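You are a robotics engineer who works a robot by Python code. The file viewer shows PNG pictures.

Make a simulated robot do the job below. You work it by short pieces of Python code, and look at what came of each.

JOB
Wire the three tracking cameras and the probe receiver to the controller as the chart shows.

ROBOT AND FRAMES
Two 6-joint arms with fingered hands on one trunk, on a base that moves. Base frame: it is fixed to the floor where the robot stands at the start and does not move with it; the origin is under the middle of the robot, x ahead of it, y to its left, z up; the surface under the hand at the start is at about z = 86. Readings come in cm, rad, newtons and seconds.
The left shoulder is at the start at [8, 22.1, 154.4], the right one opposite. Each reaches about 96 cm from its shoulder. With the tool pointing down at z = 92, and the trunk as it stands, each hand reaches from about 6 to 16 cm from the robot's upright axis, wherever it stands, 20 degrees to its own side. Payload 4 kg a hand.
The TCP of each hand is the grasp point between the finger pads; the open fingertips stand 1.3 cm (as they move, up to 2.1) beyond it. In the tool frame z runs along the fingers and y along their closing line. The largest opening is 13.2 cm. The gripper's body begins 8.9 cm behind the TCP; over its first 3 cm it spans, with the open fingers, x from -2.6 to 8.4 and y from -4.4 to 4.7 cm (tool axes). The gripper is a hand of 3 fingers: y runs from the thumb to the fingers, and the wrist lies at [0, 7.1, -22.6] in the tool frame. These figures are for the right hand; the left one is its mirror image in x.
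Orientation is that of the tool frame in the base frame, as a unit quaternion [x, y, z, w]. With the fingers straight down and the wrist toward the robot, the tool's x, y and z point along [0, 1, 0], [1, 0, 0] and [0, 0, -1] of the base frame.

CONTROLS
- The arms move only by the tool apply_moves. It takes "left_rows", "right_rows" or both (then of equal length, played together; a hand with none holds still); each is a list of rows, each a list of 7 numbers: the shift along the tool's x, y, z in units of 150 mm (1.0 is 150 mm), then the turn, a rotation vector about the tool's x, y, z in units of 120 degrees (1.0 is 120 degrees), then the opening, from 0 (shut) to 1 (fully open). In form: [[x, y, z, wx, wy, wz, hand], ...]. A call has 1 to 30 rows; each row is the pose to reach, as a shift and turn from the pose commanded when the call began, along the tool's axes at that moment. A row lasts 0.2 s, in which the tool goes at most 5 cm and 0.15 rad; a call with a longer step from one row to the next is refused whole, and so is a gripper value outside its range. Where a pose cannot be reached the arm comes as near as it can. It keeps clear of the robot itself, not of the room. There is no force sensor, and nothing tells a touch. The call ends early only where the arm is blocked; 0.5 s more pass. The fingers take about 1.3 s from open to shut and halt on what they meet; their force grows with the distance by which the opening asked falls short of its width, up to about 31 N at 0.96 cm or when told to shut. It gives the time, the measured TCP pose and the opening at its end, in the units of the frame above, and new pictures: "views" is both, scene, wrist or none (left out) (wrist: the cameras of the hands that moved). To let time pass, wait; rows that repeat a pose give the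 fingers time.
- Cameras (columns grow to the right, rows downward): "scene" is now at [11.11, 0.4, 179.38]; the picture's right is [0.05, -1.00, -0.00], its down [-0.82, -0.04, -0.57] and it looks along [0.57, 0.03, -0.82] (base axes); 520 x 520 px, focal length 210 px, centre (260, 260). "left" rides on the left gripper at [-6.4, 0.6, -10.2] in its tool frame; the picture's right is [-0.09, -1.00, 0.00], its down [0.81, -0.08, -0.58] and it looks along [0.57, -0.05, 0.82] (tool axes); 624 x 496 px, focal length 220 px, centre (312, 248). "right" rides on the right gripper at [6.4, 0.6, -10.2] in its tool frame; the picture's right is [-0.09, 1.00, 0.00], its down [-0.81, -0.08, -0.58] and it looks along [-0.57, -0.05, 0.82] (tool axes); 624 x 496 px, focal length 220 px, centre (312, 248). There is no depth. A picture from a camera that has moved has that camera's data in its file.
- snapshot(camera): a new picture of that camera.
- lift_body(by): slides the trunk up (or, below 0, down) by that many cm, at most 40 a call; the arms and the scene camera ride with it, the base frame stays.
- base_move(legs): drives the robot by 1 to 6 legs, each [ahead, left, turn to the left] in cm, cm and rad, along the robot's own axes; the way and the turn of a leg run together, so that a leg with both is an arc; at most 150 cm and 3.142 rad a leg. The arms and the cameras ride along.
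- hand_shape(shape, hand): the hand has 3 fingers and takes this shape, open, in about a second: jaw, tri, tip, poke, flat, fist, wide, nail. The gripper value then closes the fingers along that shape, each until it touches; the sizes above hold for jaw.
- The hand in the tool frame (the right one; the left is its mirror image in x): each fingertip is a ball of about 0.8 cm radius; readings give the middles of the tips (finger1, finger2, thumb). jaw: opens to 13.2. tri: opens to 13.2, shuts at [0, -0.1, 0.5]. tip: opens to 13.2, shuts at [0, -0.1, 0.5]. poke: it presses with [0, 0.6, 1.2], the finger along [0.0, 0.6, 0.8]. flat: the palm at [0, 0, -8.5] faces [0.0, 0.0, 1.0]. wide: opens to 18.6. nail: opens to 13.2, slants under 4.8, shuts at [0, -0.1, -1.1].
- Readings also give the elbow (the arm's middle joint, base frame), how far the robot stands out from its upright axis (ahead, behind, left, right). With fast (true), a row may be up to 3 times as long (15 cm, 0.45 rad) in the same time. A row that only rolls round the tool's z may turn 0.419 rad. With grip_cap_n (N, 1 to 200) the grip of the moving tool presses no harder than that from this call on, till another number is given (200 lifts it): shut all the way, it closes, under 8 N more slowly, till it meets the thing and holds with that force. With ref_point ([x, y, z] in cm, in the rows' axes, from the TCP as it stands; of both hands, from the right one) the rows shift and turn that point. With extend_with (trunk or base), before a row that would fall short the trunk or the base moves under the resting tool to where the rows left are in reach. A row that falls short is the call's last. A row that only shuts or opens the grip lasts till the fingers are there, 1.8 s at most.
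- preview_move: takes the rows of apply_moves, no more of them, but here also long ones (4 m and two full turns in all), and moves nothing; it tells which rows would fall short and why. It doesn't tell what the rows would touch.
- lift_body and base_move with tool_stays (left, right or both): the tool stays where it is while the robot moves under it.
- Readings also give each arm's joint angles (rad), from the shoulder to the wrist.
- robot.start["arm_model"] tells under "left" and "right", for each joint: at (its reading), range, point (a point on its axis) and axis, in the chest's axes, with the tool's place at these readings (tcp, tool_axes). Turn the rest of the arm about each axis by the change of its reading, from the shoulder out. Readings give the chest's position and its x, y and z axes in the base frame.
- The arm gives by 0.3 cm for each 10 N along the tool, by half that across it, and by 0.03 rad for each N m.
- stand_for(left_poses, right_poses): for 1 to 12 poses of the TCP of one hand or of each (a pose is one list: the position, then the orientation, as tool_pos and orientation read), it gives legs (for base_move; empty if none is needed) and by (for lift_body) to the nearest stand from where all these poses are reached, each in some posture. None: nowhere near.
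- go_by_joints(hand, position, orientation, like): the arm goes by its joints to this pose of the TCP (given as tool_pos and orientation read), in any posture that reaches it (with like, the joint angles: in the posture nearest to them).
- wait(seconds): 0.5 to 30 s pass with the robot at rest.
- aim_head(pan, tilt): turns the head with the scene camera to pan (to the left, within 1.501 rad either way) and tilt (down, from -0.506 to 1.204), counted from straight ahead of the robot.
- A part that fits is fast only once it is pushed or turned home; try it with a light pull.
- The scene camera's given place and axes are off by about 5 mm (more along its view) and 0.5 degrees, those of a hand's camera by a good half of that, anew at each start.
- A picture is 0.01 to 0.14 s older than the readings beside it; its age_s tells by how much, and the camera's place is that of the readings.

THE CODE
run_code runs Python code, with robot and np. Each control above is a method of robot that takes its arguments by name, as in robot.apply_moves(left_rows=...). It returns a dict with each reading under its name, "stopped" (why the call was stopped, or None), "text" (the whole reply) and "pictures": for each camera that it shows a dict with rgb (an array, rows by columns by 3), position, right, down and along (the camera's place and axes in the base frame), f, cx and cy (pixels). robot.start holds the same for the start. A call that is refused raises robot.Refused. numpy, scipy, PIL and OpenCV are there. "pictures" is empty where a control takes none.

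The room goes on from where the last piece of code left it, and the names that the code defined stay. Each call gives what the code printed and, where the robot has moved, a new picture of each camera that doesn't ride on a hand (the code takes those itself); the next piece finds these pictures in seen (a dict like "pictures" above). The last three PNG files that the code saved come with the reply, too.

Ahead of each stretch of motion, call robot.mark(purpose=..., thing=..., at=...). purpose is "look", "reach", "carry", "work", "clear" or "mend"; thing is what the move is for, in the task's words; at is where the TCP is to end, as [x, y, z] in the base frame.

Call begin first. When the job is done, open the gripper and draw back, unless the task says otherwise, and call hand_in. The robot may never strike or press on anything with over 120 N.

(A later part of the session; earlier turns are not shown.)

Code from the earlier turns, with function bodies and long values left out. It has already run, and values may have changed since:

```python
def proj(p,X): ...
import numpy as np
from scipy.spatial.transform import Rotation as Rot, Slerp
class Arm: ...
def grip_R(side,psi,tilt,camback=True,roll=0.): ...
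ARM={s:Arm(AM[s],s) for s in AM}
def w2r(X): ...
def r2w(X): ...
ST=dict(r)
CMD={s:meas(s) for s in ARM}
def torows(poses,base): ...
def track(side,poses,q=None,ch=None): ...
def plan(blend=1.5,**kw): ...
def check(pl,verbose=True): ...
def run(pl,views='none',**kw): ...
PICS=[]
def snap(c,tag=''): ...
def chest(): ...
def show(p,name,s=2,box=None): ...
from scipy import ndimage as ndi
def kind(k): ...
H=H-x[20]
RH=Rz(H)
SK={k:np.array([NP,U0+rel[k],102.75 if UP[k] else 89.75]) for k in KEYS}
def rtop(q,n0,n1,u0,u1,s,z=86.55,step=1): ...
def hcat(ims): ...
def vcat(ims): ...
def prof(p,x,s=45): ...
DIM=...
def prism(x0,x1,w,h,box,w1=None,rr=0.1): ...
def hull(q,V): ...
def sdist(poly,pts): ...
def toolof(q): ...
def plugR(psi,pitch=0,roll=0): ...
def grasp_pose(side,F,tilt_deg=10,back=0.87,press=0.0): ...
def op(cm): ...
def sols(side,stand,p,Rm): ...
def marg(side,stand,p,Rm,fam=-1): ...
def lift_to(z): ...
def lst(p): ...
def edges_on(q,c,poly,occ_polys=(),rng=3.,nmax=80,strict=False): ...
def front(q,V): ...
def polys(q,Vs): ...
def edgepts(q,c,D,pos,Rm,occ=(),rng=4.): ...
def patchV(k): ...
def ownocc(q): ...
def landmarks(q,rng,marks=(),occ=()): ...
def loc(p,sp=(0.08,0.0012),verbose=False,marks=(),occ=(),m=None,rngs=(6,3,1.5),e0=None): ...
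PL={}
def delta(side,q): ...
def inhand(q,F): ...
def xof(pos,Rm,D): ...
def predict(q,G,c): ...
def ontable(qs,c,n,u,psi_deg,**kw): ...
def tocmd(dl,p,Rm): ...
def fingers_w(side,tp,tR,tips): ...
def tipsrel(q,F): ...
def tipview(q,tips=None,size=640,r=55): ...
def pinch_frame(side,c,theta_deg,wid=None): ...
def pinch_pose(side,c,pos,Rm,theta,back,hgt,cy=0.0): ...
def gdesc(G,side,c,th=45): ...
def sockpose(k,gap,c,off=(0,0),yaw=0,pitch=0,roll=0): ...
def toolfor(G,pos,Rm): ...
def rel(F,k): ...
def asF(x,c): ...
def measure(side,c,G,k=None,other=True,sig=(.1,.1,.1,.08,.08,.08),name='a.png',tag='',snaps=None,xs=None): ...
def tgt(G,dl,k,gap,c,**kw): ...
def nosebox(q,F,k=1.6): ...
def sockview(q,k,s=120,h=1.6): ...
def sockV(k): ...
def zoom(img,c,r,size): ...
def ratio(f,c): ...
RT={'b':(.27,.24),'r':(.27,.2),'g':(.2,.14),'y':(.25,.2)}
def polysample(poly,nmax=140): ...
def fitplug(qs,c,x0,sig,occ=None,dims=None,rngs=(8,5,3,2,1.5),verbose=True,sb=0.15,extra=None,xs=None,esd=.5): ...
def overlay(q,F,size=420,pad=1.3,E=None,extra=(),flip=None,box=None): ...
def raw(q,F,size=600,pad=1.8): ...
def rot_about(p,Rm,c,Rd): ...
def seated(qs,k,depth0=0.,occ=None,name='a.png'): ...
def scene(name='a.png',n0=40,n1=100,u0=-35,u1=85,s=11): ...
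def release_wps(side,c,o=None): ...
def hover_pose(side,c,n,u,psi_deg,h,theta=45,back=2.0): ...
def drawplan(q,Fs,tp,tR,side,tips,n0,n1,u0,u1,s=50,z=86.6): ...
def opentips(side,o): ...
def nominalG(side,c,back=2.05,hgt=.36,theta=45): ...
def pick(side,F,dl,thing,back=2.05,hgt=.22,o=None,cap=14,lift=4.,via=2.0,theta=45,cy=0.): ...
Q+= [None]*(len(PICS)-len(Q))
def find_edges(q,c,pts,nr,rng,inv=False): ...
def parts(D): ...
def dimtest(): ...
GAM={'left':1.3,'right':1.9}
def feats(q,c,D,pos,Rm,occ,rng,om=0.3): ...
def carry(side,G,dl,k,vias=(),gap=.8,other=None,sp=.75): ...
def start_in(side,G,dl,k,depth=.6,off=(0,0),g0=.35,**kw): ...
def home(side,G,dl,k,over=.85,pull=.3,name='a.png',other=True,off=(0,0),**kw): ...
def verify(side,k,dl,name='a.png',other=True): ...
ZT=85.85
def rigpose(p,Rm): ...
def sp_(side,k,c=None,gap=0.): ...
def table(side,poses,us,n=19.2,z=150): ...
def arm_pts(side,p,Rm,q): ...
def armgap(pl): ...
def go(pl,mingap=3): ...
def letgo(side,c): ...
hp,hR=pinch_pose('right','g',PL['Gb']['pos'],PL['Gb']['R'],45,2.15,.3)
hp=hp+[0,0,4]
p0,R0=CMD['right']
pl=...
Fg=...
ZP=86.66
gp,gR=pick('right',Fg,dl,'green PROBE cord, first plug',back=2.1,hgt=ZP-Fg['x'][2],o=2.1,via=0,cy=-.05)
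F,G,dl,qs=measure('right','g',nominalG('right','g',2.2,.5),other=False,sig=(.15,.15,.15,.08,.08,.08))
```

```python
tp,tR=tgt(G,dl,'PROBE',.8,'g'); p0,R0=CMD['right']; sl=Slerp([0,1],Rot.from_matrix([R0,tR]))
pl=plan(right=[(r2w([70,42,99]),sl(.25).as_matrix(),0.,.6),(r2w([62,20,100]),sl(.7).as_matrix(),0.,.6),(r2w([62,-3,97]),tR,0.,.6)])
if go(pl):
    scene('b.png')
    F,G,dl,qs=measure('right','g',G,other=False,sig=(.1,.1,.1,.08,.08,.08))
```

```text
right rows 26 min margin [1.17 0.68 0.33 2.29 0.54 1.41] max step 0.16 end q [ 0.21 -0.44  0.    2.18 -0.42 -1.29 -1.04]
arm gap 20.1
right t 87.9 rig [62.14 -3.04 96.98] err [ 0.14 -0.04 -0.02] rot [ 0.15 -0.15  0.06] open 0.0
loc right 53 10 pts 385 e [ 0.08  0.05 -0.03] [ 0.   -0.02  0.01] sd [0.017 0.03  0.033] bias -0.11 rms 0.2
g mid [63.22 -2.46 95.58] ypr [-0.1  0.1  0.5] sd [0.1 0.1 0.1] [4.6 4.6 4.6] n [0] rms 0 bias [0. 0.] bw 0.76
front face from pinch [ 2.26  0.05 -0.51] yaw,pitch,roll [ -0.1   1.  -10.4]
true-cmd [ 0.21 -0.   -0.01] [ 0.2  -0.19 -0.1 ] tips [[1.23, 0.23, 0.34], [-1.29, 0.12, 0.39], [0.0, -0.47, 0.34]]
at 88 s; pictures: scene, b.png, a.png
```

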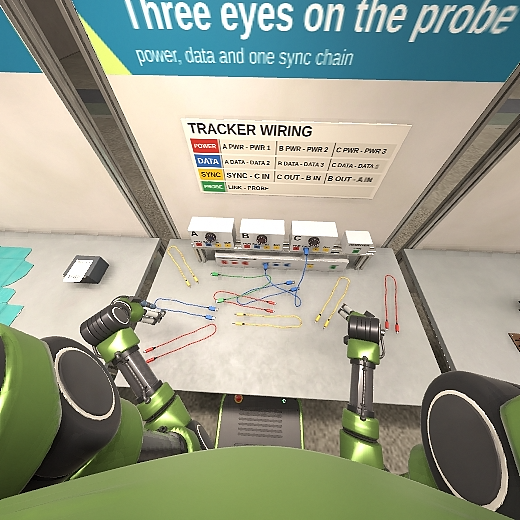

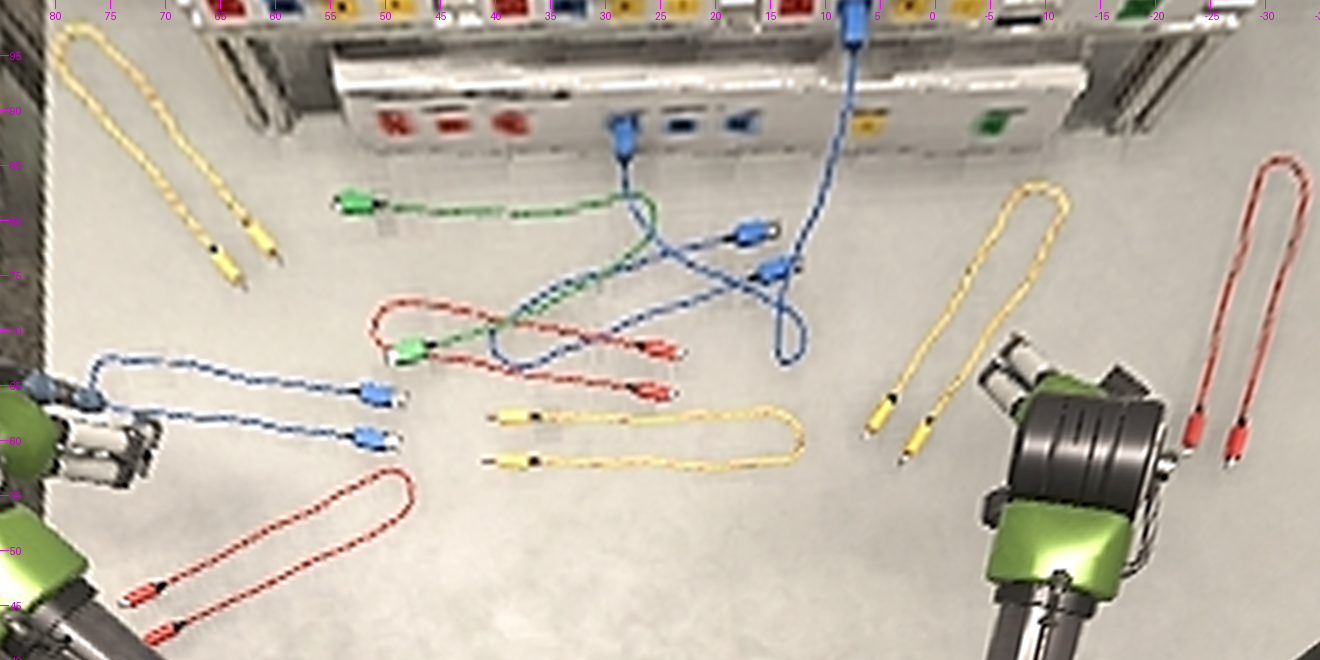

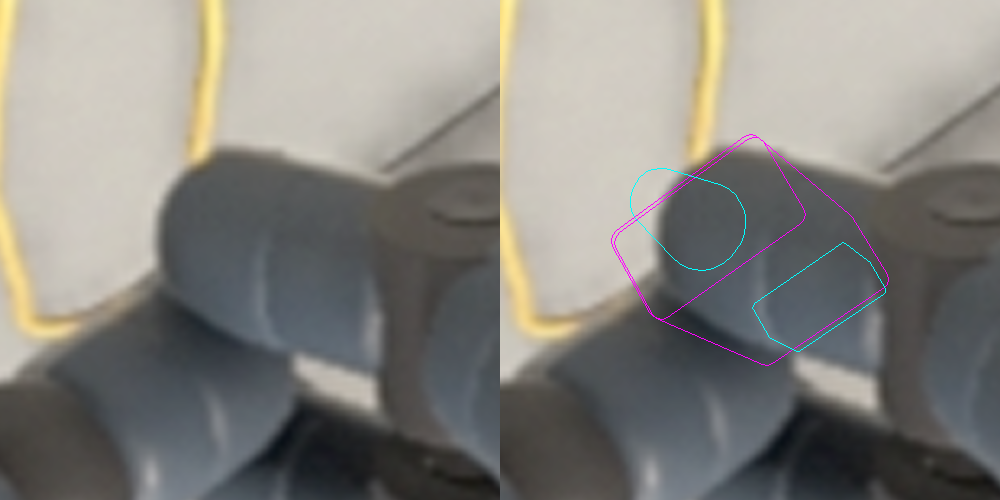

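```python
hp,hR=hover_pose('right','g',68,48,107,5)
robot.mark(purpose='mend',thing='green PROBE cord, first plug',at=lst(hp))
p0,R0=CMD['right']; sl=Slerp([0,1],Rot.from_matrix([R0,hR]))
pl=plan(right=[(r2w([62,25,100]),sl(.6).as_matrix(),op(2.1)),(hp+[0,0,2],hR,op(2.1)),(hp,hR,op(2.1),.5)])
if go(pl):
    q=loc(snap('right','hover'),sp=(.12,.0015),verbose=True); dl=delta('right',q); print(w2r(dl[0]))
    show(q,'a.png'); rtop(q,62,76,40,56,50,z=86.5).save('b.png')
```

```text
right rows 17 min margin [1.26 0.67 0.34 2.45 0.73 0.78] max step 0.16 end q [-0.61  0.24  0.    1.32  0.2  -0.81 -2.22]
arm gap 19.8
right t 91.8 rig [68.54 47.35 92.61] err [0.11 0.03 0.14] rot [ 0.36 -0.05 -0.22] open 2.18
loc right 54 1 pts 55 e [-0.02  0.06 -0.04] [ 0.    0.01 -0.  ] sd [0.066 0.032 0.028] bias -0.03 rms 0.12
[ 0.251 -0.099  0.164]
at 92 s; pictures: scene, a.png, b.png
```

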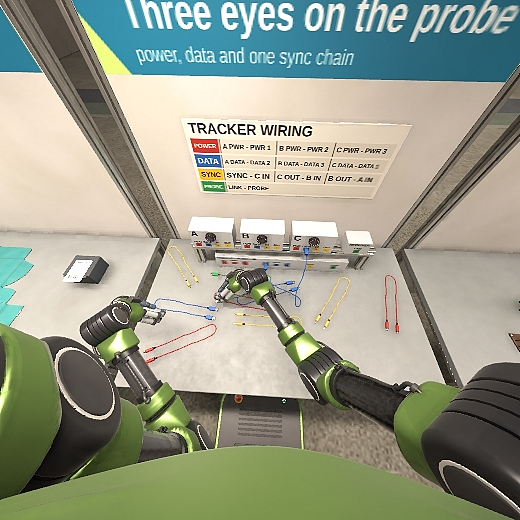

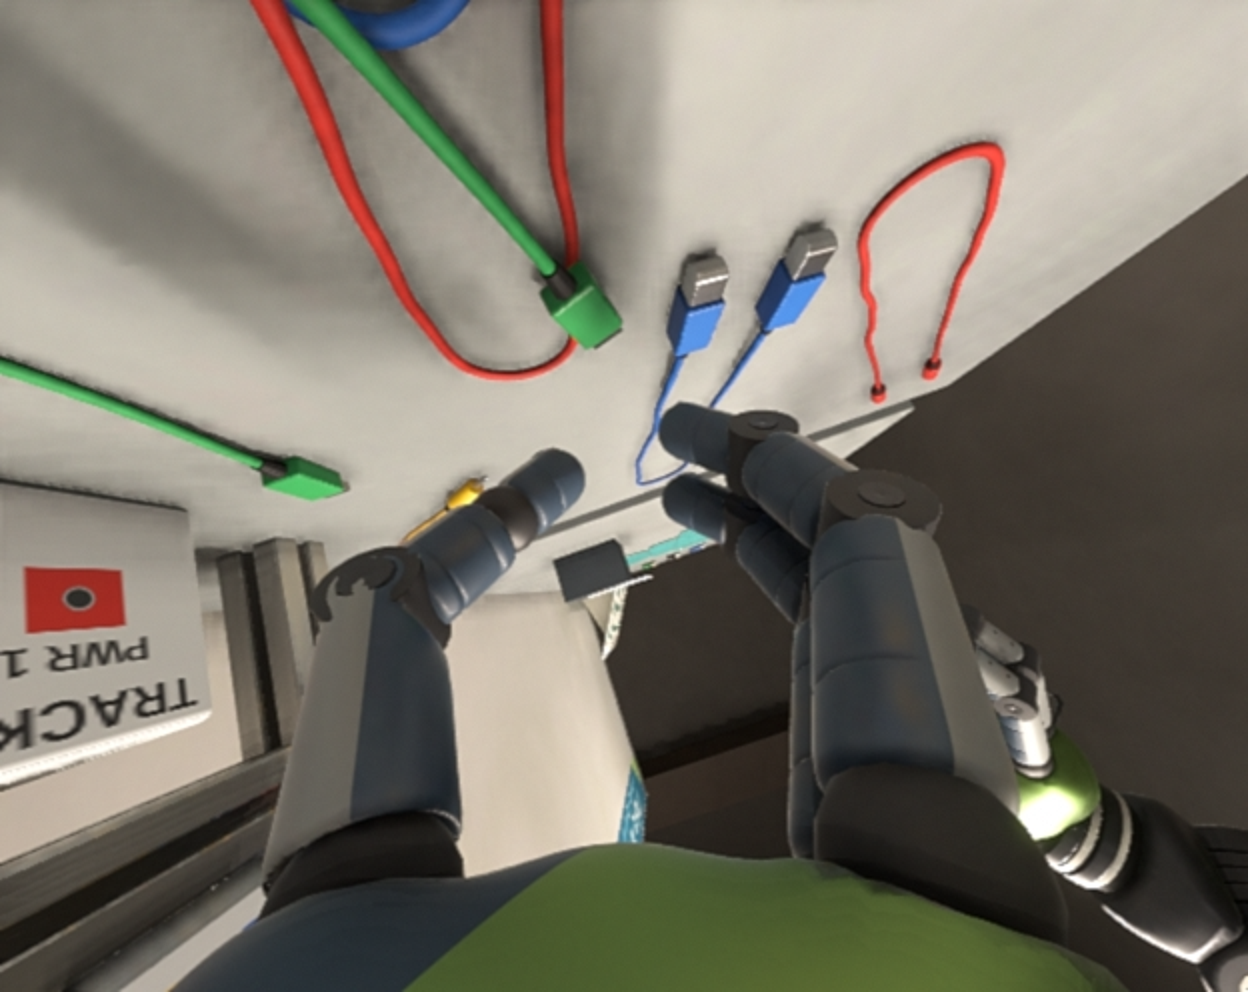

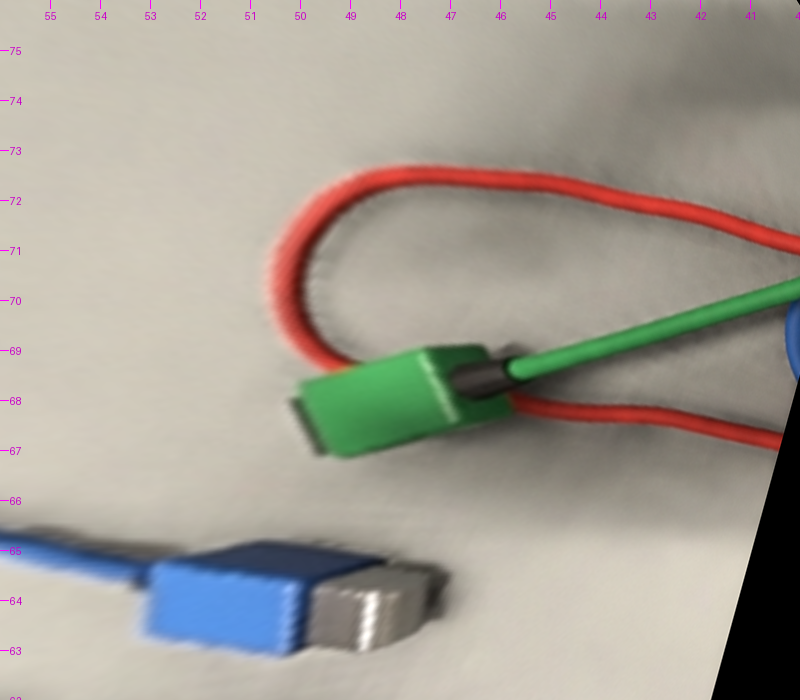

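```python
for k,x0 in (('B1a',(64.1,50.6,-98.5)),('B1b',(60.1,51.15,-98.5))):
    qs_=[Q[i] for i in (1,3,6,8)]; PL[k]=ontable(qs_,'b',*x0,rngs=(3,2,1.5))
q=loc(PICS[54],sp=(.15,.002),verbose=True,marks=[PL['B1a'],PL['B1b'],PL['Ga']]); dl=delta('right',q); print(w2r(dl[0]))
Fg=fitplug([q],'g',[68.0,47.7,ZT+.7,np.radians(108),0,0],[1,1,.12,.3,.15,.2],occ=[ownocc(q)],sb=.08)
print(w2r((parts(Fg['D'])['body']@Fg['R'].T+Fg['pos']))[:,2].min()-ZT)
hcat([raw(q,Fg,600,1.5),overlay(q,Fg,600,E=Fg['E'][0],pad=1.5)]).save('a.png')
```

```text
b mid [64.07 50.59 86.44] ypr [-98.3  -0.   -0. ] sd [0.01 0.01 0.01] [0.3 0.3 0.1] n [40, 35, 94, 111] rms 0.32 bias [0.39 0.  ] bw 0.74
b mid [60.14 51.18 86.45] ypr [-98.  -0.  -0.] sd [0.01 0.01 0.01] [0.3 0.3 0.1] n [37, 36, 79, 73] rms 0.32 bias [0.37 0.  ] bw 0.74
loc right 54 4 pts 277 e [-0.07  0.06 -0.04] [-0.09 -0.1  -0.04] sd [0.027 0.023 0.028] bias -0.09 rms 0.16
[ 0.217 -0.102  0.14 ]
g mid [67.95 47.66 86.62] ypr [106.2   2.4  -7.4] sd [0.01 0.1  0.07] [0.4 0.7 0.9] n [95] rms 0.4 bias [0.   0.01] bw 0.82
0.16972911835898685
at 92 s; pictures: a.png
```

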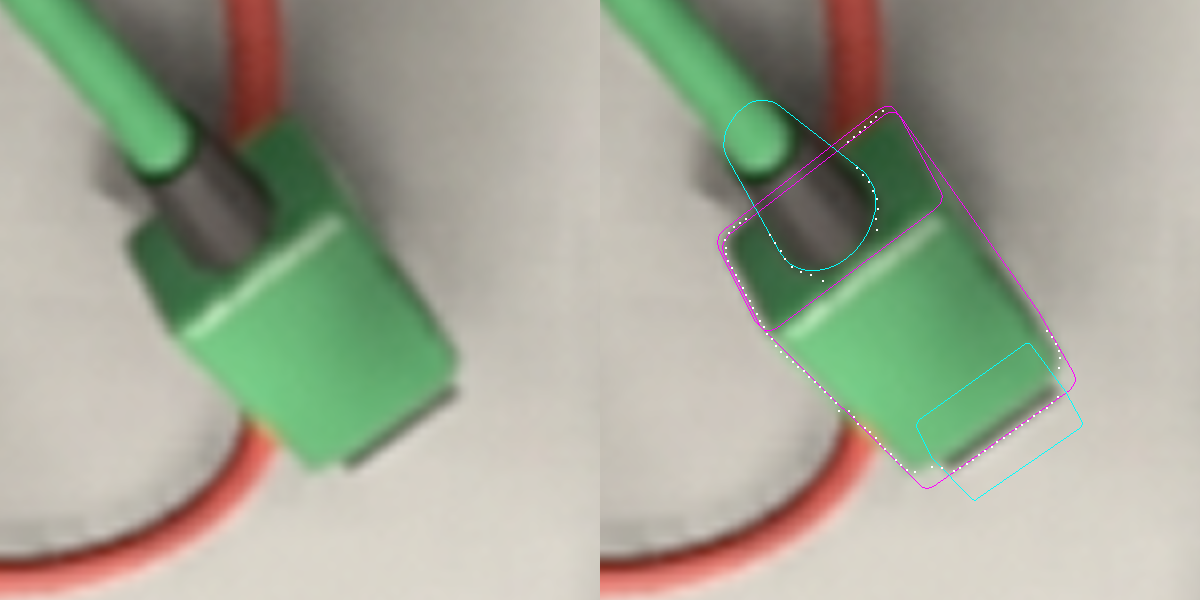

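```python
def find_edges(q,c,pts,nr,rng,inv=False):
    if not len(pts): return np.zeros((0,2)),np.zeros(0,int)
    cache=q['_cache']
    if 'f' not in cache: cache['f']=q['rgb'].astype(np.float32)
    f=cache['f']; w=7 if q['cam']=='right' else 6
    t=np.arange(-rng-2.5,rng+2.51,.25); xy=pts[:,None]+t[None,:,None]*nr[:,None]-.5; co=[xy[...,1],xy[...,0]]
    pr=np.stack([ndi.map_coordinates(f[...,k],co,order=1,mode='nearest') for k in range(3)],-1); ra=ratio(pr,c); pl_=255*(pr/255)**GAM.get(q['cam'],1.)
    R,G_,B=pl_[...,0],pl_[...,1],pl_[...,2]
    ch={'b':B-.92*R,'r':R-1.05*G_,'g':G_-R,'y':.5*(R+G_)-1.1*B}[c]
    out=[];idx=[];J=np.where(abs(t)<=rng)[0]; hi,lo=RT[c]
    for k in range(len(pts)):
        ri,ro=ra[k,J-w],ra[k,J+w]; ok=(ri>hi)&(ro<lo)&(ri-ro>.13)&(ch[k,J-w]>1.5*ch[k,J+w]+1)
        if not ok.any(): continue
        g=np.clip(ch[k,J-3]-ch[k,J+3],0,None)*(np.clip(ra[k,J-4]-ra[k,J+4],0,1)+.02)*np.exp(-.5*(t[J]/rng)**2); j=J[ok][np.argmax(g[ok])]
        v=(ch[k,j-w:j+w+1]-ch[k,j+w])/(ch[k,j-w]-ch[k,j+w]); z=np.where((v[:-1]>=.5)&(v[1:]<.5))[0]
        if not len(z): continue
        m=z[np.argmin(abs(z-w))]
        if abs(m-w)>4 or v.max()>1.5 or v.min()<-.5: continue
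        out.append(pts[k]+nr[k]*(t[j-w+m]+.25*(v[m]-.5)/(v[m]-v[m+1]))); idx.append(k)
    return np.array(out).reshape(-1,2),np.array(idx,int)
Q+= [None]*(len(PICS)-len(Q)); Q[50]=loc(PICS[50],sp=(.12,.0015),marks=[PL['Ga']]); Q[54]=q
for g in (1.0,2.0):
    GAM={'left':g,'right':g}; print(g); dimtest()
    fitplug([Q[50]],'g',[77.56,52.65,86.31,1.51,0,0],[1,1,.02,.3,.005,.001],occ=[ownocc(Q[50])],dims=[.2,.2,.2],sb=.01,rngs=(3,2,1.5))
    fitplug([Q[23],Q[12]],'g',[77.56,52.65,86.31,1.51,0,0],[1,1,.02,.3,.005,.001],dims=[.2,.2,.2],sb=.01,rngs=(3,2,1.5))
    for i,j in ((22,23),(26,27),(28,29)):
        oc=ownocc(Q[i]) if Q[i] else None
        if Q[i] is None: Q[i]=loc(PICS[i],sp=(.15,.002)); Q[j]=loc(PICS[j],sp=(.15,.002)); oc=ownocc(Q[i])
        F=fitplug([Q[i]],'b',predict(Q[i],nominalG('right','b',2.15,.4),'b'),[.05,.1,.1,.08,.08,.08],occ=[oc],rngs=(3,2,1.5)); print(*rel(F,'DATA 1'))
```

```text
1.0
b mid [77.29  4.63 86.46] ypr [63.1 -0.1 -0. ] sd [0.01 0.01 0.01] [0.2 0.2 0.1] n [126, 111] rms 0.3 bias [0. 0.] bw 0.68 dims 2.74 1.45 1.23
b mid [76.12  3.95 86.51] ypr [77.9  0.1  0. ] sd [0.   0.01 0.01] [0.2 0.2 0.1] n [128, 69, 76, 125, 125] rms 0.28 bias [ 0. -0.] bw 0.74 dims 2.74 1.44 1.09
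b mid [69.68 23.99 86.52] ypr [57.9 -0.  -0. ] sd [0.03 0.04 0.03] [0.5 0.3 0.1] n [82] rms 0.22 bias [0. 0.] bw 0.74 dims 2.64 1.42 1.22
b mid [68.24 21.82 86.52] ypr [48.8  0.1  0. ] sd [0.05 0.05 0.03] [0.3 0.3 0.1] n [84] rms 0.31 bias [ 0. -0.] bw 0.69 dims 2.68 1.4 1.18
b mid [64.1  50.6  86.44] ypr [-98.6   0.3  -0. ] sd [0.   0.   0.01] [0.2 0.2 0.1] n [39, 96, 111, 67, 40] rms 0.23 bias [-0.  0.] bw 0.74 dims 2.76 1.42 1.25
g mid [77.57 52.63 86.31] ypr [86.8  0.1  0. ] sd [0.01 0.03 0.02] [0.3 0.3 0.1] n [112] rms 0.21 bias [ 0. -0.] bw 0.72 dims 2.69 1.45 0.97
g mid [77.62 52.71 86.29] ypr [86.6  0.   0. ] sd [0.   0.01 0.01] [0.2 0.3 0.1] n [119, 78] rms 0.25 bias [-0.  0.] bw 0.76 dims 2.77 1.49 0.91
b mid [82.86 28.49 89.65] ypr [0.3 2.6 0.3] sd [0.05 0.02 0.02] [0.7 0.4 1.6] n [63] rms 0.19 bias [0.   0.03] bw 0.74
tip-socket [-0.91  0.28  0.02] ypr [0.3 2.6 0.3]
b mid [83.57 28.22 89.85] ypr [-0.5  0.   1.3] sd [0.05 0.02 0.02] [0.7 0.4 1.6] n [60] rms 0.21 bias [0.  0.1] bw 0.75
tip-socket [-0.19 -0.03  0.1 ] ypr [-0.5  0.   1.3]
b mid [83.95 28.36 89.81] ypr [-1.9 -0.2  0.8] sd [0.05 0.03 0.02] [1.  0.4 1.5] n [57] rms 0.13 bias [0.   0.04] bw 0.75
tip-socket [0.18 0.04 0.05] ypr [-1.9 -0.2  0.8]
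2.0
b mid [77.26  4.57 86.47] ypr [63.2 -0.2 -0. ] sd [0.01 0.01 0.01] [0.2 0.2 0.1] n [125, 116] rms 0.35 bias [ 0. -0.] bw 0.77 dims 2.79 1.45 1.28
b mid [76.11  3.95 86.43] ypr [77.9 -0.   0. ] sd [0.   0.01 0.01] [0.2 0.2 0.1] n [128, 70, 78, 126, 126] rms 0.27 bias [0. 0.] bw 0.74 dims 2.72 1.44 1.33
b mid [69.63 23.88 86.52] ypr [58.1  0.  -0. ] sd [0.03 0.04 0.03] [0.5 0.3 0.1] n [82] rms 0.31 bias [0. 0.] bw 0.74 dims 2.76 1.44 1.25
b mid [68.18 21.73 86.52] ypr [48.9 -0.1 -0. ] sd [0.05 0.05 0.03] [0.4 0.3 0.1] n [87] rms 0.3 bias [0. 0.] bw 0.76 dims 2.7 1.46 1.24
b mid [64.07 50.59 86.42] ypr [-98.3  -0.1  -0. ] sd [0.   0.   0.01] [0.2 0.3 0.1] n [38, 98, 112, 66, 40] rms 0.4 bias [-0.  0.] bw 0.74 dims 2.73 1.49 1.32
g mid [77.59 52.63 86.31] ypr [86.2 -0.1 -0. ] sd [0.01 0.03 0.02] [0.3 0.3 0.1] n [115] rms 0.29 bias [0. 0.] bw 0.8 dims 2.76 1.52 0.95
g mid [77.64 52.7  86.34] ypr [86.9  0.1 -0. ] sd [0.   0.01 0.01] [0.2 0.3 0.1] n [119, 76] rms 0.29 bias [-0.  0.] bw 0.76 dims 2.72 1.46 0.82
b mid [82.84 28.44 89.66] ypr [-2.   3.4 -4.8] sd [0.05 0.02 0.02] [0.6 0.4 1.7] n [67] rms 0.26 bias [0.  0.2] bw 0.77
tip-socket [-0.93  0.12  0.07] ypr [-2.   3.4 -4.8]
b mid [83.57 28.29 89.85] ypr [ 1.8  0.4 -3.8] sd [0.05 0.03 0.02] [0.9 0.4 1.8] n [60] rms 0.49 bias [0.   0.15] bw 0.78
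tip-socket [-0.19  0.15  0.12] ypr [ 1.8  0.4 -3.8]
b mid [83.92 28.34 89.82] ypr [-3.2  0.1 -5.3] sd [0.05 0.03 0.02] [0.7 0.4 1.6] n [65] rms 0.38 bias [0.   0.21] bw 0.79
tip-socket [ 0.15 -0.04  0.07] ypr [-3.2  0.1 -5.3]
at 92 s; pictures: none, as the robot has not moved
```

```python
GAM={'left':1.,'right':1.}; DIM['b'].update(L=2.72,w=1.43,h=1.22,nl=1.29,bw=.73); DIM['g'].update(L=2.76,w=1.49,h=.92,bw=.73)
ims=[]
for i,k in ((22,'DATA 1'),(24,'DATA 1'),(26,'DATA 1'),(28,'DATA 1'),(30,'DATA 1'),(32,'DATA 1'),(43,'C DATA'),(45,'C DATA'),(47,'C DATA')):
    if Q[i] is None: Q[i]=loc(PICS[i],sp=(.15,.002))
    F=fitplug([Q[i]],'b',predict(Q[i],nominalG('right','b',2.15 if i<40 else 2.3,.4),'b'),[.08,.1,.1,.06,.06,.1],occ=[ownocc(Q[i])],rngs=(4,2.5,1.5),sb=.1,verbose=False); print(i,*rel(F,k),'sd',np.degrees(F['sd'][3:]).round(1),'mid u',F['x'][1].round(2),'hand',w2r(toolof(Q[i])[0]).round(2))
    ims.append(overlay(Q[i],F,420,E=F['E'][0]))
vcat([hcat(ims[i:i+3]) for i in (0,3,6)]).save('a.png')
Fg=fitplug([q],'g',[68.0,47.7,ZT+.7,np.radians(108),0,0],[1,1,.12,.3,.15,.2],occ=[ownocc(q)],sb=.08)
print(w2r((parts(Fg['D'])['body']@Fg['R'].T+Fg['pos']))[:,2].min()-ZT)
hcat([raw(q,Fg,600,1.5),overlay(q,Fg,600,E=Fg['E'][0],pad=1.5)]).save('b.png')
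```

```text
22 tip-socket [-0.91  0.28  0.01] ypr [0.1 2.4 0.3] sd [0.6 0.4 1.6 0.  0.  0.  0.9 5.7 5.3] mid u 28.5 hand [81.87 28.12 90.95]
24 tip-socket [ 0.09 -0.08 -0.06] ypr [-2.7 -0.4 -4.1] sd [0.6 0.4 1.5 0.  0.  0.  0.9 5.7 5.3] mid u 28.27 hand [82.94 28.   91.05]
26 tip-socket [-0.22 -0.02  0.1 ] ypr [-0.6 -0.1  1.1] sd [0.7 0.4 1.5 0.  0.  0.  0.9 5.7 5.4] mid u 28.23 hand [82.63 27.93 91.22]
28 tip-socket [0.15 0.07 0.05] ypr [-1.8 -0.5  0.6] sd [0.9 0.4 1.4 0.  0.  0.  0.9 5.7 5.3] mid u 28.38 hand [83.   28.16 91.21]
30 tip-socket [ 0.61  0.1  -0.02] ypr [-1.7  0.2 -0.2] sd [1.3 0.4 1.4 0.  0.  0.  0.9 5.7 5.3] mid u 28.4 hand [83.47 28.15 91.06]
32 tip-socket [ 1.41 -0.2  -0.09] ypr [-2.  -1.  -3.7] sd [1.7 1.7 2.3 0.  0.  0.  1.  5.7 5.6] mid u 28.12 hand [84.31 27.97 91.08]
43 tip-socket [-0.83  0.35  0.49] ypr [6.4 4.  3.9] sd [1.  0.5 1.7 0.  0.  0.  1.  5.7 5.4] mid u 11.38 hand [ 81.79  10.82 104.24]
45 tip-socket [0.32 0.07 0.07] ypr [1.  1.8 5. ] sd [1.  0.4 1.4 0.  0.  0.  1.  5.7 5.3] mid u 11.35 hand [ 82.99  10.92 104.  ]
47 tip-socket [ 1.24 -0.02  0.04] ypr [-0.1  1.8  2.9] sd [1.6 1.9 2.3 0.  0.  0.  1.  5.7 5.6] mid u 11.31 hand [ 83.89  10.83 103.91]
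g mid [68.   47.57 86.63] ypr [104.5  -2.6  -8.2] sd [0.01 0.09 0.07] [0.3 0.5 0.9] n [113] rms 0.31 bias [0.   0.04] bw 0.73
0.17658905589409812
at 92 s; pictures: a.png, b.png
```

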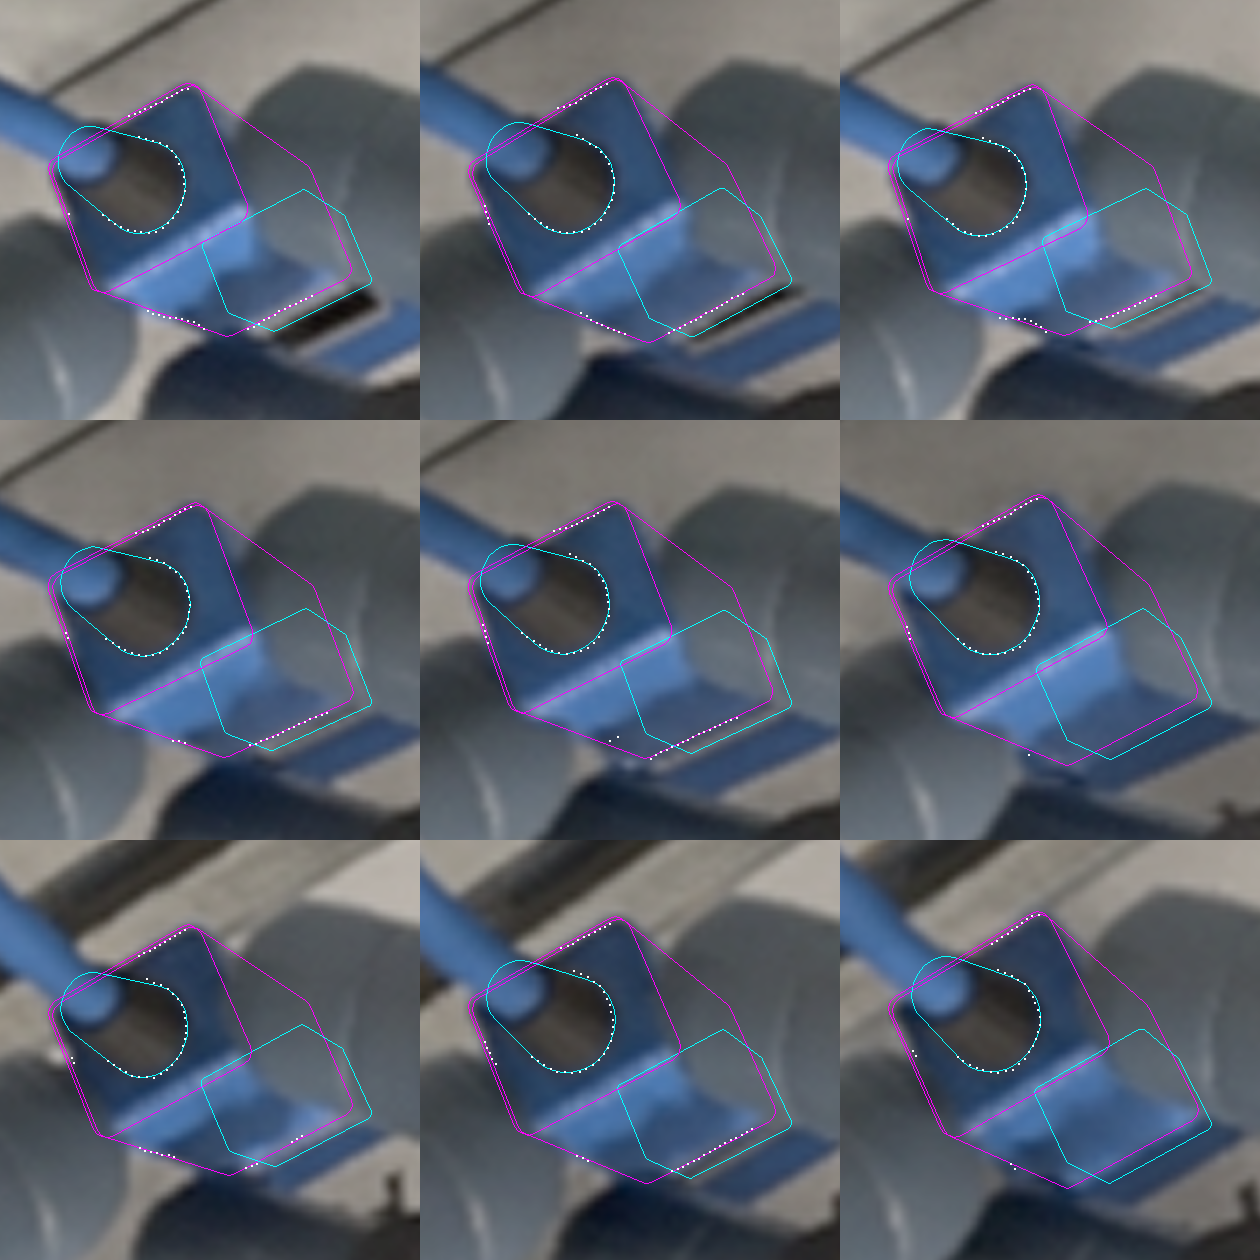

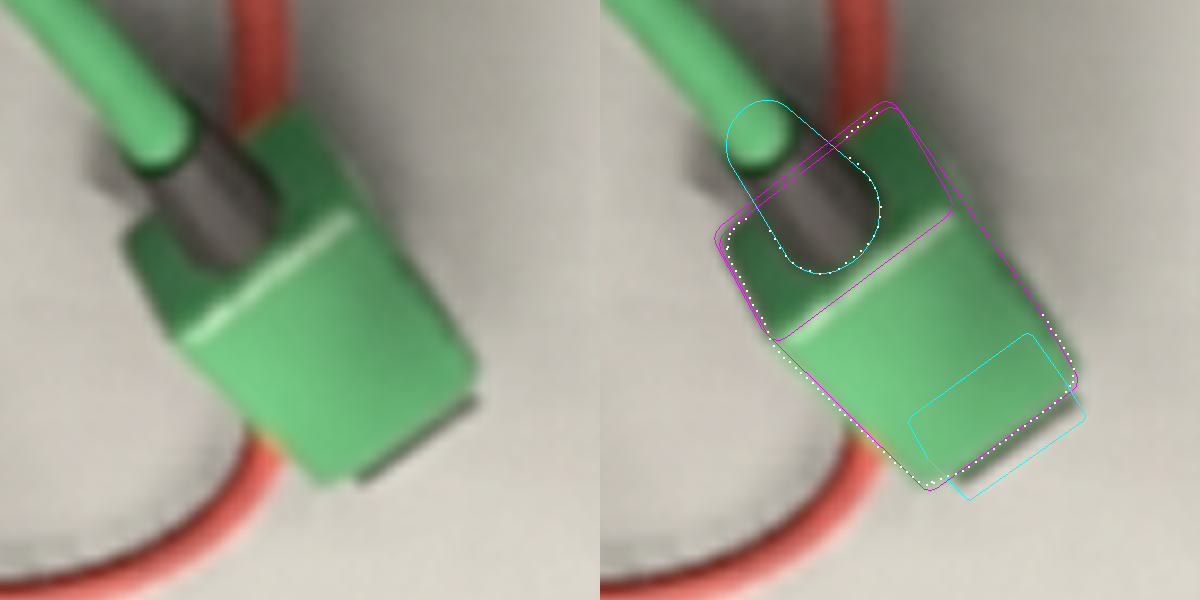

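```python
def ridge_pts(q,D,pos,Rm,rng=2.):
    cl=Rm.T@(q['position']-pos)
    if not(D['box'] and cl[0]<-D['L']-5 and np.hypot(cl[1],cl[2])<-cl[0]*1.2 and -cl[0]<22): return None
    a,b=proj(q,np.array([[-D['L'],-D['w']*.33,D['h']/2],[-D['L'],D['w']*.3,D['h']/2]])@Rm.T+pos); n=np.array([-(b-a)[1],(b-a)[0]]); n/=np.linalg.norm(n)
    if n@(proj(q,np.array([-D['L']+1,0,D['h']/2])@Rm.T+pos)-a)<0: n=-n
    f=q['_cache'].setdefault('f',q['rgb'].astype(np.float32)); lum=f[...,:3].sum(2)
    pts=a+np.linspace(0,1,16)[:,None]*(b-a); t=np.arange(-rng-2,rng+2.01,.2); xy=pts[:,None]+t[None,:,None]*n-.5
    pr=ndi.map_coordinates(lum,[xy[...,1],xy[...,0]],order=3,mode='nearest'); g=pr[:,4:]-pr[:,:-4]; tt=t[2:-2]
    j0=np.argmax(g.mean(0)*(abs(tt)<=rng+.5)); out=[]
    for k in range(len(pts)):
        w=np.clip(g[k]-.4*g[k,max(j0-5,0):j0+6].max(),0,None)*(abs(tt-tt[j0])<1.6)
        if w.sum()>0 and g[k,max(j0-5,0):j0+6].max()>8: out.append(pts[k]+n*(w@tt/w.sum()))
    return np.array(out) if len(out)>=8 else None
_fit0=fitplug
def fitplug(qs,c,x0,sig,ridge=True,**kw):
    v=kw.pop('verbose',True)
    if not(ridge and DIM[c]['box'] and sig[5]>.01): return _fit0(qs,c,x0,sig,verbose=v,**kw)
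    F=_fit0(qs,c,x0,sig,verbose=False,**kw); RP=[(q,ridge_pts(q,F['D'],F['pos'],F['R'])) for q in qs]; RP=[r for r in RP if r[1] is not None]
    def extra(D,pos,Rm):
        o=[np.zeros(0)]
        for q,P_ in RP:
            a,b=proj(q,np.array([[-D['L'],-.5,D['h']/2],[-D['L'],.5,D['h']/2]])@Rm.T+pos); n=np.array([-(b-a)[1],(b-a)[0]]); r=(P_-a)@n/np.linalg.norm(n); o.append((r-r.mean())/.15)
        return np.concatenate(o)
    kw.update(rngs=(2,1.5),xs=F['x'],extra=extra); return _fit0(qs,c,x0,sig,verbose=v,**kw)
for g in (1.,1.4):
  GAM={'left':g,'right':g}
  for i,k in ((22,'DATA 1'),(24,'DATA 1'),(26,'DATA 1'),(28,'DATA 1'),(30,'DATA 1'),(32,'DATA 1'),(43,'C DATA'),(45,'C DATA'),(47,'C DATA')):
    F=fitplug([Q[i]],'b',predict(Q[i],nominalG('right','b',2.15 if i<40 else 2.3,.4),'b'),[.08,.1,.1,.06,.06,.1],occ=[ownocc(Q[i])],rngs=(4,2.5,1.5),sb=.1,verbose=False); print(i,*rel(F,k),*gdesc(inhand(Q[i],F),'right','b'))
  F=fitplug([Q[18]],'b',PL['B3a']['x'],[.3,.3,.03,.1,.1,.1],occ=[ownocc(Q[18])],sb=.1)
  F=fitplug([Q[41]],'b',[68.23,21.8,86.46,.85,0,0],[.3,.3,.03,.1,.1,.1],occ=[ownocc(Q[41])],sb=.1)
  F=fitplug([Q[50]],'g',[77.56,52.65,86.31,1.51,0,0],[.3,.3,.03,.1,.1,.1],occ=[ownocc(Q[50])],sb=.1)
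```

```text
22 tip-socket [-0.89  0.28 -0.  ] ypr [ 0.2  2.2 -3.4] front face from pinch [ 2.18  0.18 -0.34] yaw,pitch,roll [ 1.8  1.7 -4.8]
24 tip-socket [ 0.1  -0.09 -0.07] ypr [-2.7 -0.6 -6.9] front face from pinch [ 2.15  0.06 -0.35] yaw,pitch,roll [-0.5  1.  -6.7]
26 tip-socket [-0.18 -0.02  0.1 ] ypr [-0.4 -0.2 -3.9] front face from pinch [ 2.17  0.15 -0.38] yaw,pitch,roll [ 1.9  1.1 -3.8]
28 tip-socket [0.19 0.06 0.04] ypr [-1.9 -0.5 -3.5] front face from pinch [ 2.17  0.03 -0.41] yaw,pitch,roll [ 0.4  0.8 -3.4]
30 tip-socket [ 0.65  0.14 -0.05] ypr [-1.  -0.2 -3.5] front face from pinch [ 2.16  0.1  -0.36] yaw,pitch,roll [ 1.2  1.3 -3.5]
32 tip-socket [ 1.42 -0.17 -0.01] ypr [-1.5  0.3 -5.7] front face from pinch [ 2.11 -0.11 -0.35] yaw,pitch,roll [-1.8  1.8 -5.5]
43 tip-socket [-0.82  0.34  0.49] ypr [6.3 3.9 2.6] front face from pinch [ 2.35  0.12 -0.33] yaw,pitch,roll [ 1.5  0.8 -3.7]
45 tip-socket [0.34 0.11 0.06] ypr [1.5 1.8 3.3] front face from pinch [ 2.33 -0.02 -0.35] yaw,pitch,roll [-0.5  1.5 -4.3]
47 tip-socket [1.25 0.06 0.07] ypr [1.  2.3 1. ] front face from pinch [ 2.33  0.04 -0.28] yaw,pitch,roll [-1.   1.9 -6.7]
b mid [77.29  4.59 86.48] ypr [62.6  0.6 -2.1] sd [0.04 0.05 0.03] [0.3 0.4 0.4] n [117] rms 0.24 bias [ 0.   -0.17] bw 0.7
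b mid [68.35 21.92 86.45] ypr [48.4 -0.5 -2. ] sd [0.05 0.05 0.03] [0.5 0.5 0.6] n [85] rms 0.41 bias [ 0.   -0.05] bw 0.67
g mid [77.58 52.67 86.3 ] ypr [86.6  0.2 -1.3] sd [0.01 0.04 0.03] [0.3 0.4 0.5] n [112] rms 0.23 bias [ 0.   -0.09] bw 0.73
22 tip-socket [-0.93  0.27  0.04] ypr [-0.2  2.6 -3.7] front face from pinch [ 2.15  0.18 -0.31] yaw,pitch,roll [ 1.4  2.2 -5.1]
24 tip-socket [ 0.06 -0.09 -0.03] ypr [-2.9 -0.1 -7.1] front face from pinch [ 2.11  0.06 -0.33] yaw,pitch,roll [-0.8  1.5 -6.9]
26 tip-socket [-0.21  0.02  0.12] ypr [-0.   0.  -4.1] front face from pinch [ 2.14  0.18 -0.36] yaw,pitch,roll [ 2.2  1.3 -4.1]
28 tip-socket [0.15 0.06 0.06] ypr [-2.  -0.4 -4. ] front face from pinch [ 2.13  0.04 -0.4 ] yaw,pitch,roll [ 0.2  1.  -3.9]
30 tip-socket [ 0.59 -0.05 -0.03] ypr [-3.9  0.  -4.8] front face from pinch [ 2.11 -0.03 -0.35] yaw,pitch,roll [-1.7  1.5 -4.6]
32 tip-socket [ 1.39 -0.29 -0.06] ypr [-3.4 -0.5 -6.4] front face from pinch [ 2.08 -0.19 -0.38] yaw,pitch,roll [-3.6  1.1 -6.1]
43 tip-socket [-0.87  0.26  0.52] ypr [5.  4.3 2.2] front face from pinch [ 2.29  0.08 -0.31] yaw,pitch,roll [ 0.3  1.3 -4.1]
45 tip-socket [0.29 0.05 0.07] ypr [0.5 2.  2.8] front face from pinch [ 2.27 -0.05 -0.34] yaw,pitch,roll [-1.5  1.8 -4.8]
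47 tip-socket [ 1.24  0.22 -0.15] ypr [ 3.2 -0.8  1.7] front face from pinch [ 2.32  0.13 -0.45] yaw,pitch,roll [ 0.7 -1.5 -5.9]
b mid [77.25  4.52 86.5 ] ypr [62.4  0.5 -2.2] sd [0.04 0.05 0.03] [0.3 0.4 0.4] n [117] rms 0.2 bias [ 0.   -0.09] bw 0.73
b mid [68.31 21.87 86.47] ypr [48.8 -0.7 -1.9] sd [0.05 0.05 0.03] [0.5 0.5 0.6] n [87] rms 0.2 bias [0.   0.03] bw 0.7
g mid [77.58 52.64 86.31] ypr [86.3 -0.1 -1.5] sd [0.01 0.04 0.03] [0.3 0.4 0.5] n [112] rms 0.19 bias [ 0. -0.] bw 0.75
at 92 s; pictures: none, as the robot has not moved
```

```python
GAM={'left':1.15,'right':1.3}; RB={'right':-1.8,'left':0.}
def fitplug(qs,c,x0,sig,ridge=True,**kw):
    v=kw.pop('verbose',True)
    if not(ridge and DIM[c]['box'] and sig[5]>.01): return _fit0(qs,c,x0,sig,verbose=v,**kw)
    F=_fit0(qs,c,x0,sig,verbose=False,**kw); RP=[(q,ridge_pts(q,F['D'],F['pos'],F['R'])) for q in qs]; RP=[r for r in RP if r[1] is not None]
    def extra(D,pos,Rm):
        o=[np.zeros(0)]
        for q,P_ in RP:
            e=.5*np.radians(RB[q['cam']])
            a,b=proj(q,np.array([[-D['L'],-.5,D['h']/2-e],[-D['L'],.5,D['h']/2+e]])@Rm.T+pos); n=np.array([-(b-a)[1],(b-a)[0]]); r=(P_-a)@n/np.linalg.norm(n); o.append((r-r.mean())/.25)
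        return np.concatenate(o)
    kw.update(rngs=(2,1.5),xs=F['x'],extra=extra); return _fit0(qs,c,x0,sig,verbose=v,**kw)
Fg=fitplug([q],'g',[68.0,47.6,ZT+.75,np.radians(105),0,-.1],[1,1,.1,.3,.15,.2],occ=[ownocc(q)],sb=.08)
def pick(side,F,dl,thing,back=2.05,zp=None,roll=0.,o=None,cap=8,via=2.0,theta=45,cy=0.,lift=3.5,pitch=0.,to=None):
    """roll: degrees by which the finger side is held lower than the thumb side; zp: height of the pinch"""
    c=F['c']; o=op(DIM[c]['w']+.6) if o is None else op(o); sx=1 if side=='right' else -1
    pin=F['pos']-F['R'][:,0]*back; pin[2]=ZP if zp is None else zp
    Rm=plugR(F['x'][3],np.radians(pitch),-sx*np.radians(roll))
    gp,gR=tocmd(dl,*pinch_pose(side,c,pin,Rm,theta,0,0,cy))
    robot.mark(purpose='reach',thing=thing,at=lst(gp))
    w=([(gp+[0,0,via],gR,o,.7)] if via else [])+[(gp,gR,o,.25)]
    pl=plan(blend=.8,**{side:w})
    if not check(pl,False): return None
    run(pl); run({side:[(gp,gR,0.)]},grip_cap_n=cap); print(ST[side+'_fingertips'])
    G=(gR.T@(dl[1].T@(F['pos']-gp-dl[0]-[0,0,.15])),(dl[1]@gR).T@F['R'])
    if lift:
        robot.mark(purpose='carry',thing=thing,at=lst(r2w(SK[to]+[-4,0,1])) if to else lst(gp+[0,0,lift]))
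        run(plan(blend=1.,**{side:[(gp+[0,0,lift],gR,0.,.35)]}))
    return G
G=pick('right',Fg,dl,'green PROBE cord, first plug',back=2.0,zp=86.8,roll=6.5,o=2.1,via=0,cy=-.05,to='PROBE')
F,G,dl,qs=measure('right','g',G,other=False,sig=(.15,.15,.15,.08,.08,.12)); print(tipsrel(qs[0],F))
```

```text
g mid [68.01 47.48 86.69] ypr [104.2  -3.2  -8.4] sd [0.01 0.09 0.06] [0.3 0.5 0.6] n [115] rms 0.24 bias [0.   0.04] bw 0.74
right t 93.5 rig [68.43 46.92 87.78] err [0.39 0.07 0.16] rot [-0.05 -0.09  0.16] open 2.18
right t 95.0 rig [68.38 46.8  88.04] err [ 0.34 -0.05  0.42] rot [-0.02 -0.2   0.01] open 0.58
[[1.22, 1.61, 0.62], [-1.19, 0.35, 0.31], [-0.07, -1.01, 0.3]]
right t 96.5 rig [68.31 47.01 91.33] err [0.26 0.15 0.21] rot [-0.1  -0.13  0.05] open 0.42
loc right 55 3 pts 85 e [-0.11  0.05 -0.11] [-0.07 -0.04  0.03] sd [0.019 0.03  0.035] bias -0.05 rms 0.1
g mid [68.   47.54 89.95] ypr [103.1  -2.9  -9.9] sd [0.02 0.13 0.04] [0.5 0.5 0.6] n [64] rms 0.37 bias [ 0.   -0.09] bw 0.75
front face from pinch [ 2.05  0.09 -0.35] yaw,pitch,roll [-1.2 -2.7 -3.3]
true-cmd [ 0.36 -0.06  0.08] [-0.24 -0.15  0.08] tips [[1.23, 1.51, 0.66], [-1.19, 0.51, 0.39], [0.01, -1.14, 0.48]]
[[-1.946  1.485  0.277]
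 [-0.953 -0.484  1.714]
 [-1.925 -1.43   0.159]]
at 96 s; pictures: scene, a.png
```

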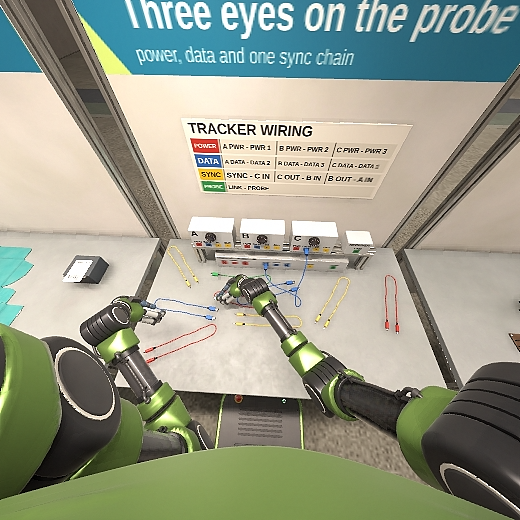

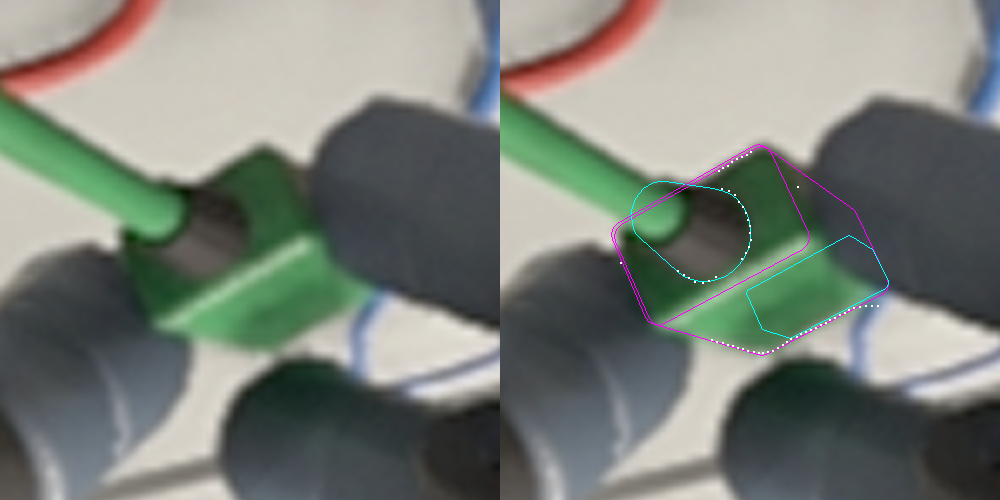

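```python
tp,tR=tgt(G,dl,'PROBE',.8,'g'); p0,R0=CMD['right']; sl=Slerp([0,1],Rot.from_matrix([R0,tR]))
pl=plan(right=[(r2w([63,36,97]),sl(.3).as_matrix(),0.,.65),(r2w([60,18,98]),sl(.7).as_matrix(),0.,.65),(r2w([62,-3,96]),tR,0.,.6)])
if go(pl):
    scene('b.png')
    F,G,dl,qs=measure('right','g',G,other=False,sig=(.1,.1,.1,.08,.08,.08))
```

```text
right rows 25 min margin [1.19 0.61 0.38 2.17 0.74 0.93] max step 0.13 end q [ 0.12 -0.48  0.    2.13 -0.58 -1.18 -0.88]
arm gap 20.7
right t 102.7 rig [62.29 -2.62 96.16] err [0.29 0.38 0.16] rot [-0.02  0.    0.04] open 0.55
loc right 57 9 pts 351 e [ 0.07  0.08 -0.07] [0.03 0.02 0.01] sd [0.015 0.032 0.033] bias -0.1 rms 0.19
g mid [62.99 -2.36 95.  ] ypr [1.2 0.8 3.1] sd [0.09 0.03 0.03] [0.5 0.4 0.6] n [67] rms 0.2 bias [0.   0.06] bw 0.76
front face from pinch [ 2.02  0.1  -0.31] yaw,pitch,roll [ 0.  -1.7 -0.5]
true-cmd [0.14 0.23 0.15] [0.05 0.09 0.1 ] tips [[1.22, 1.44, 0.65], [-1.19, 0.51, 0.39], [0.04, -1.27, 0.46]]
at 103 s; pictures: scene, b.png, a.png
```

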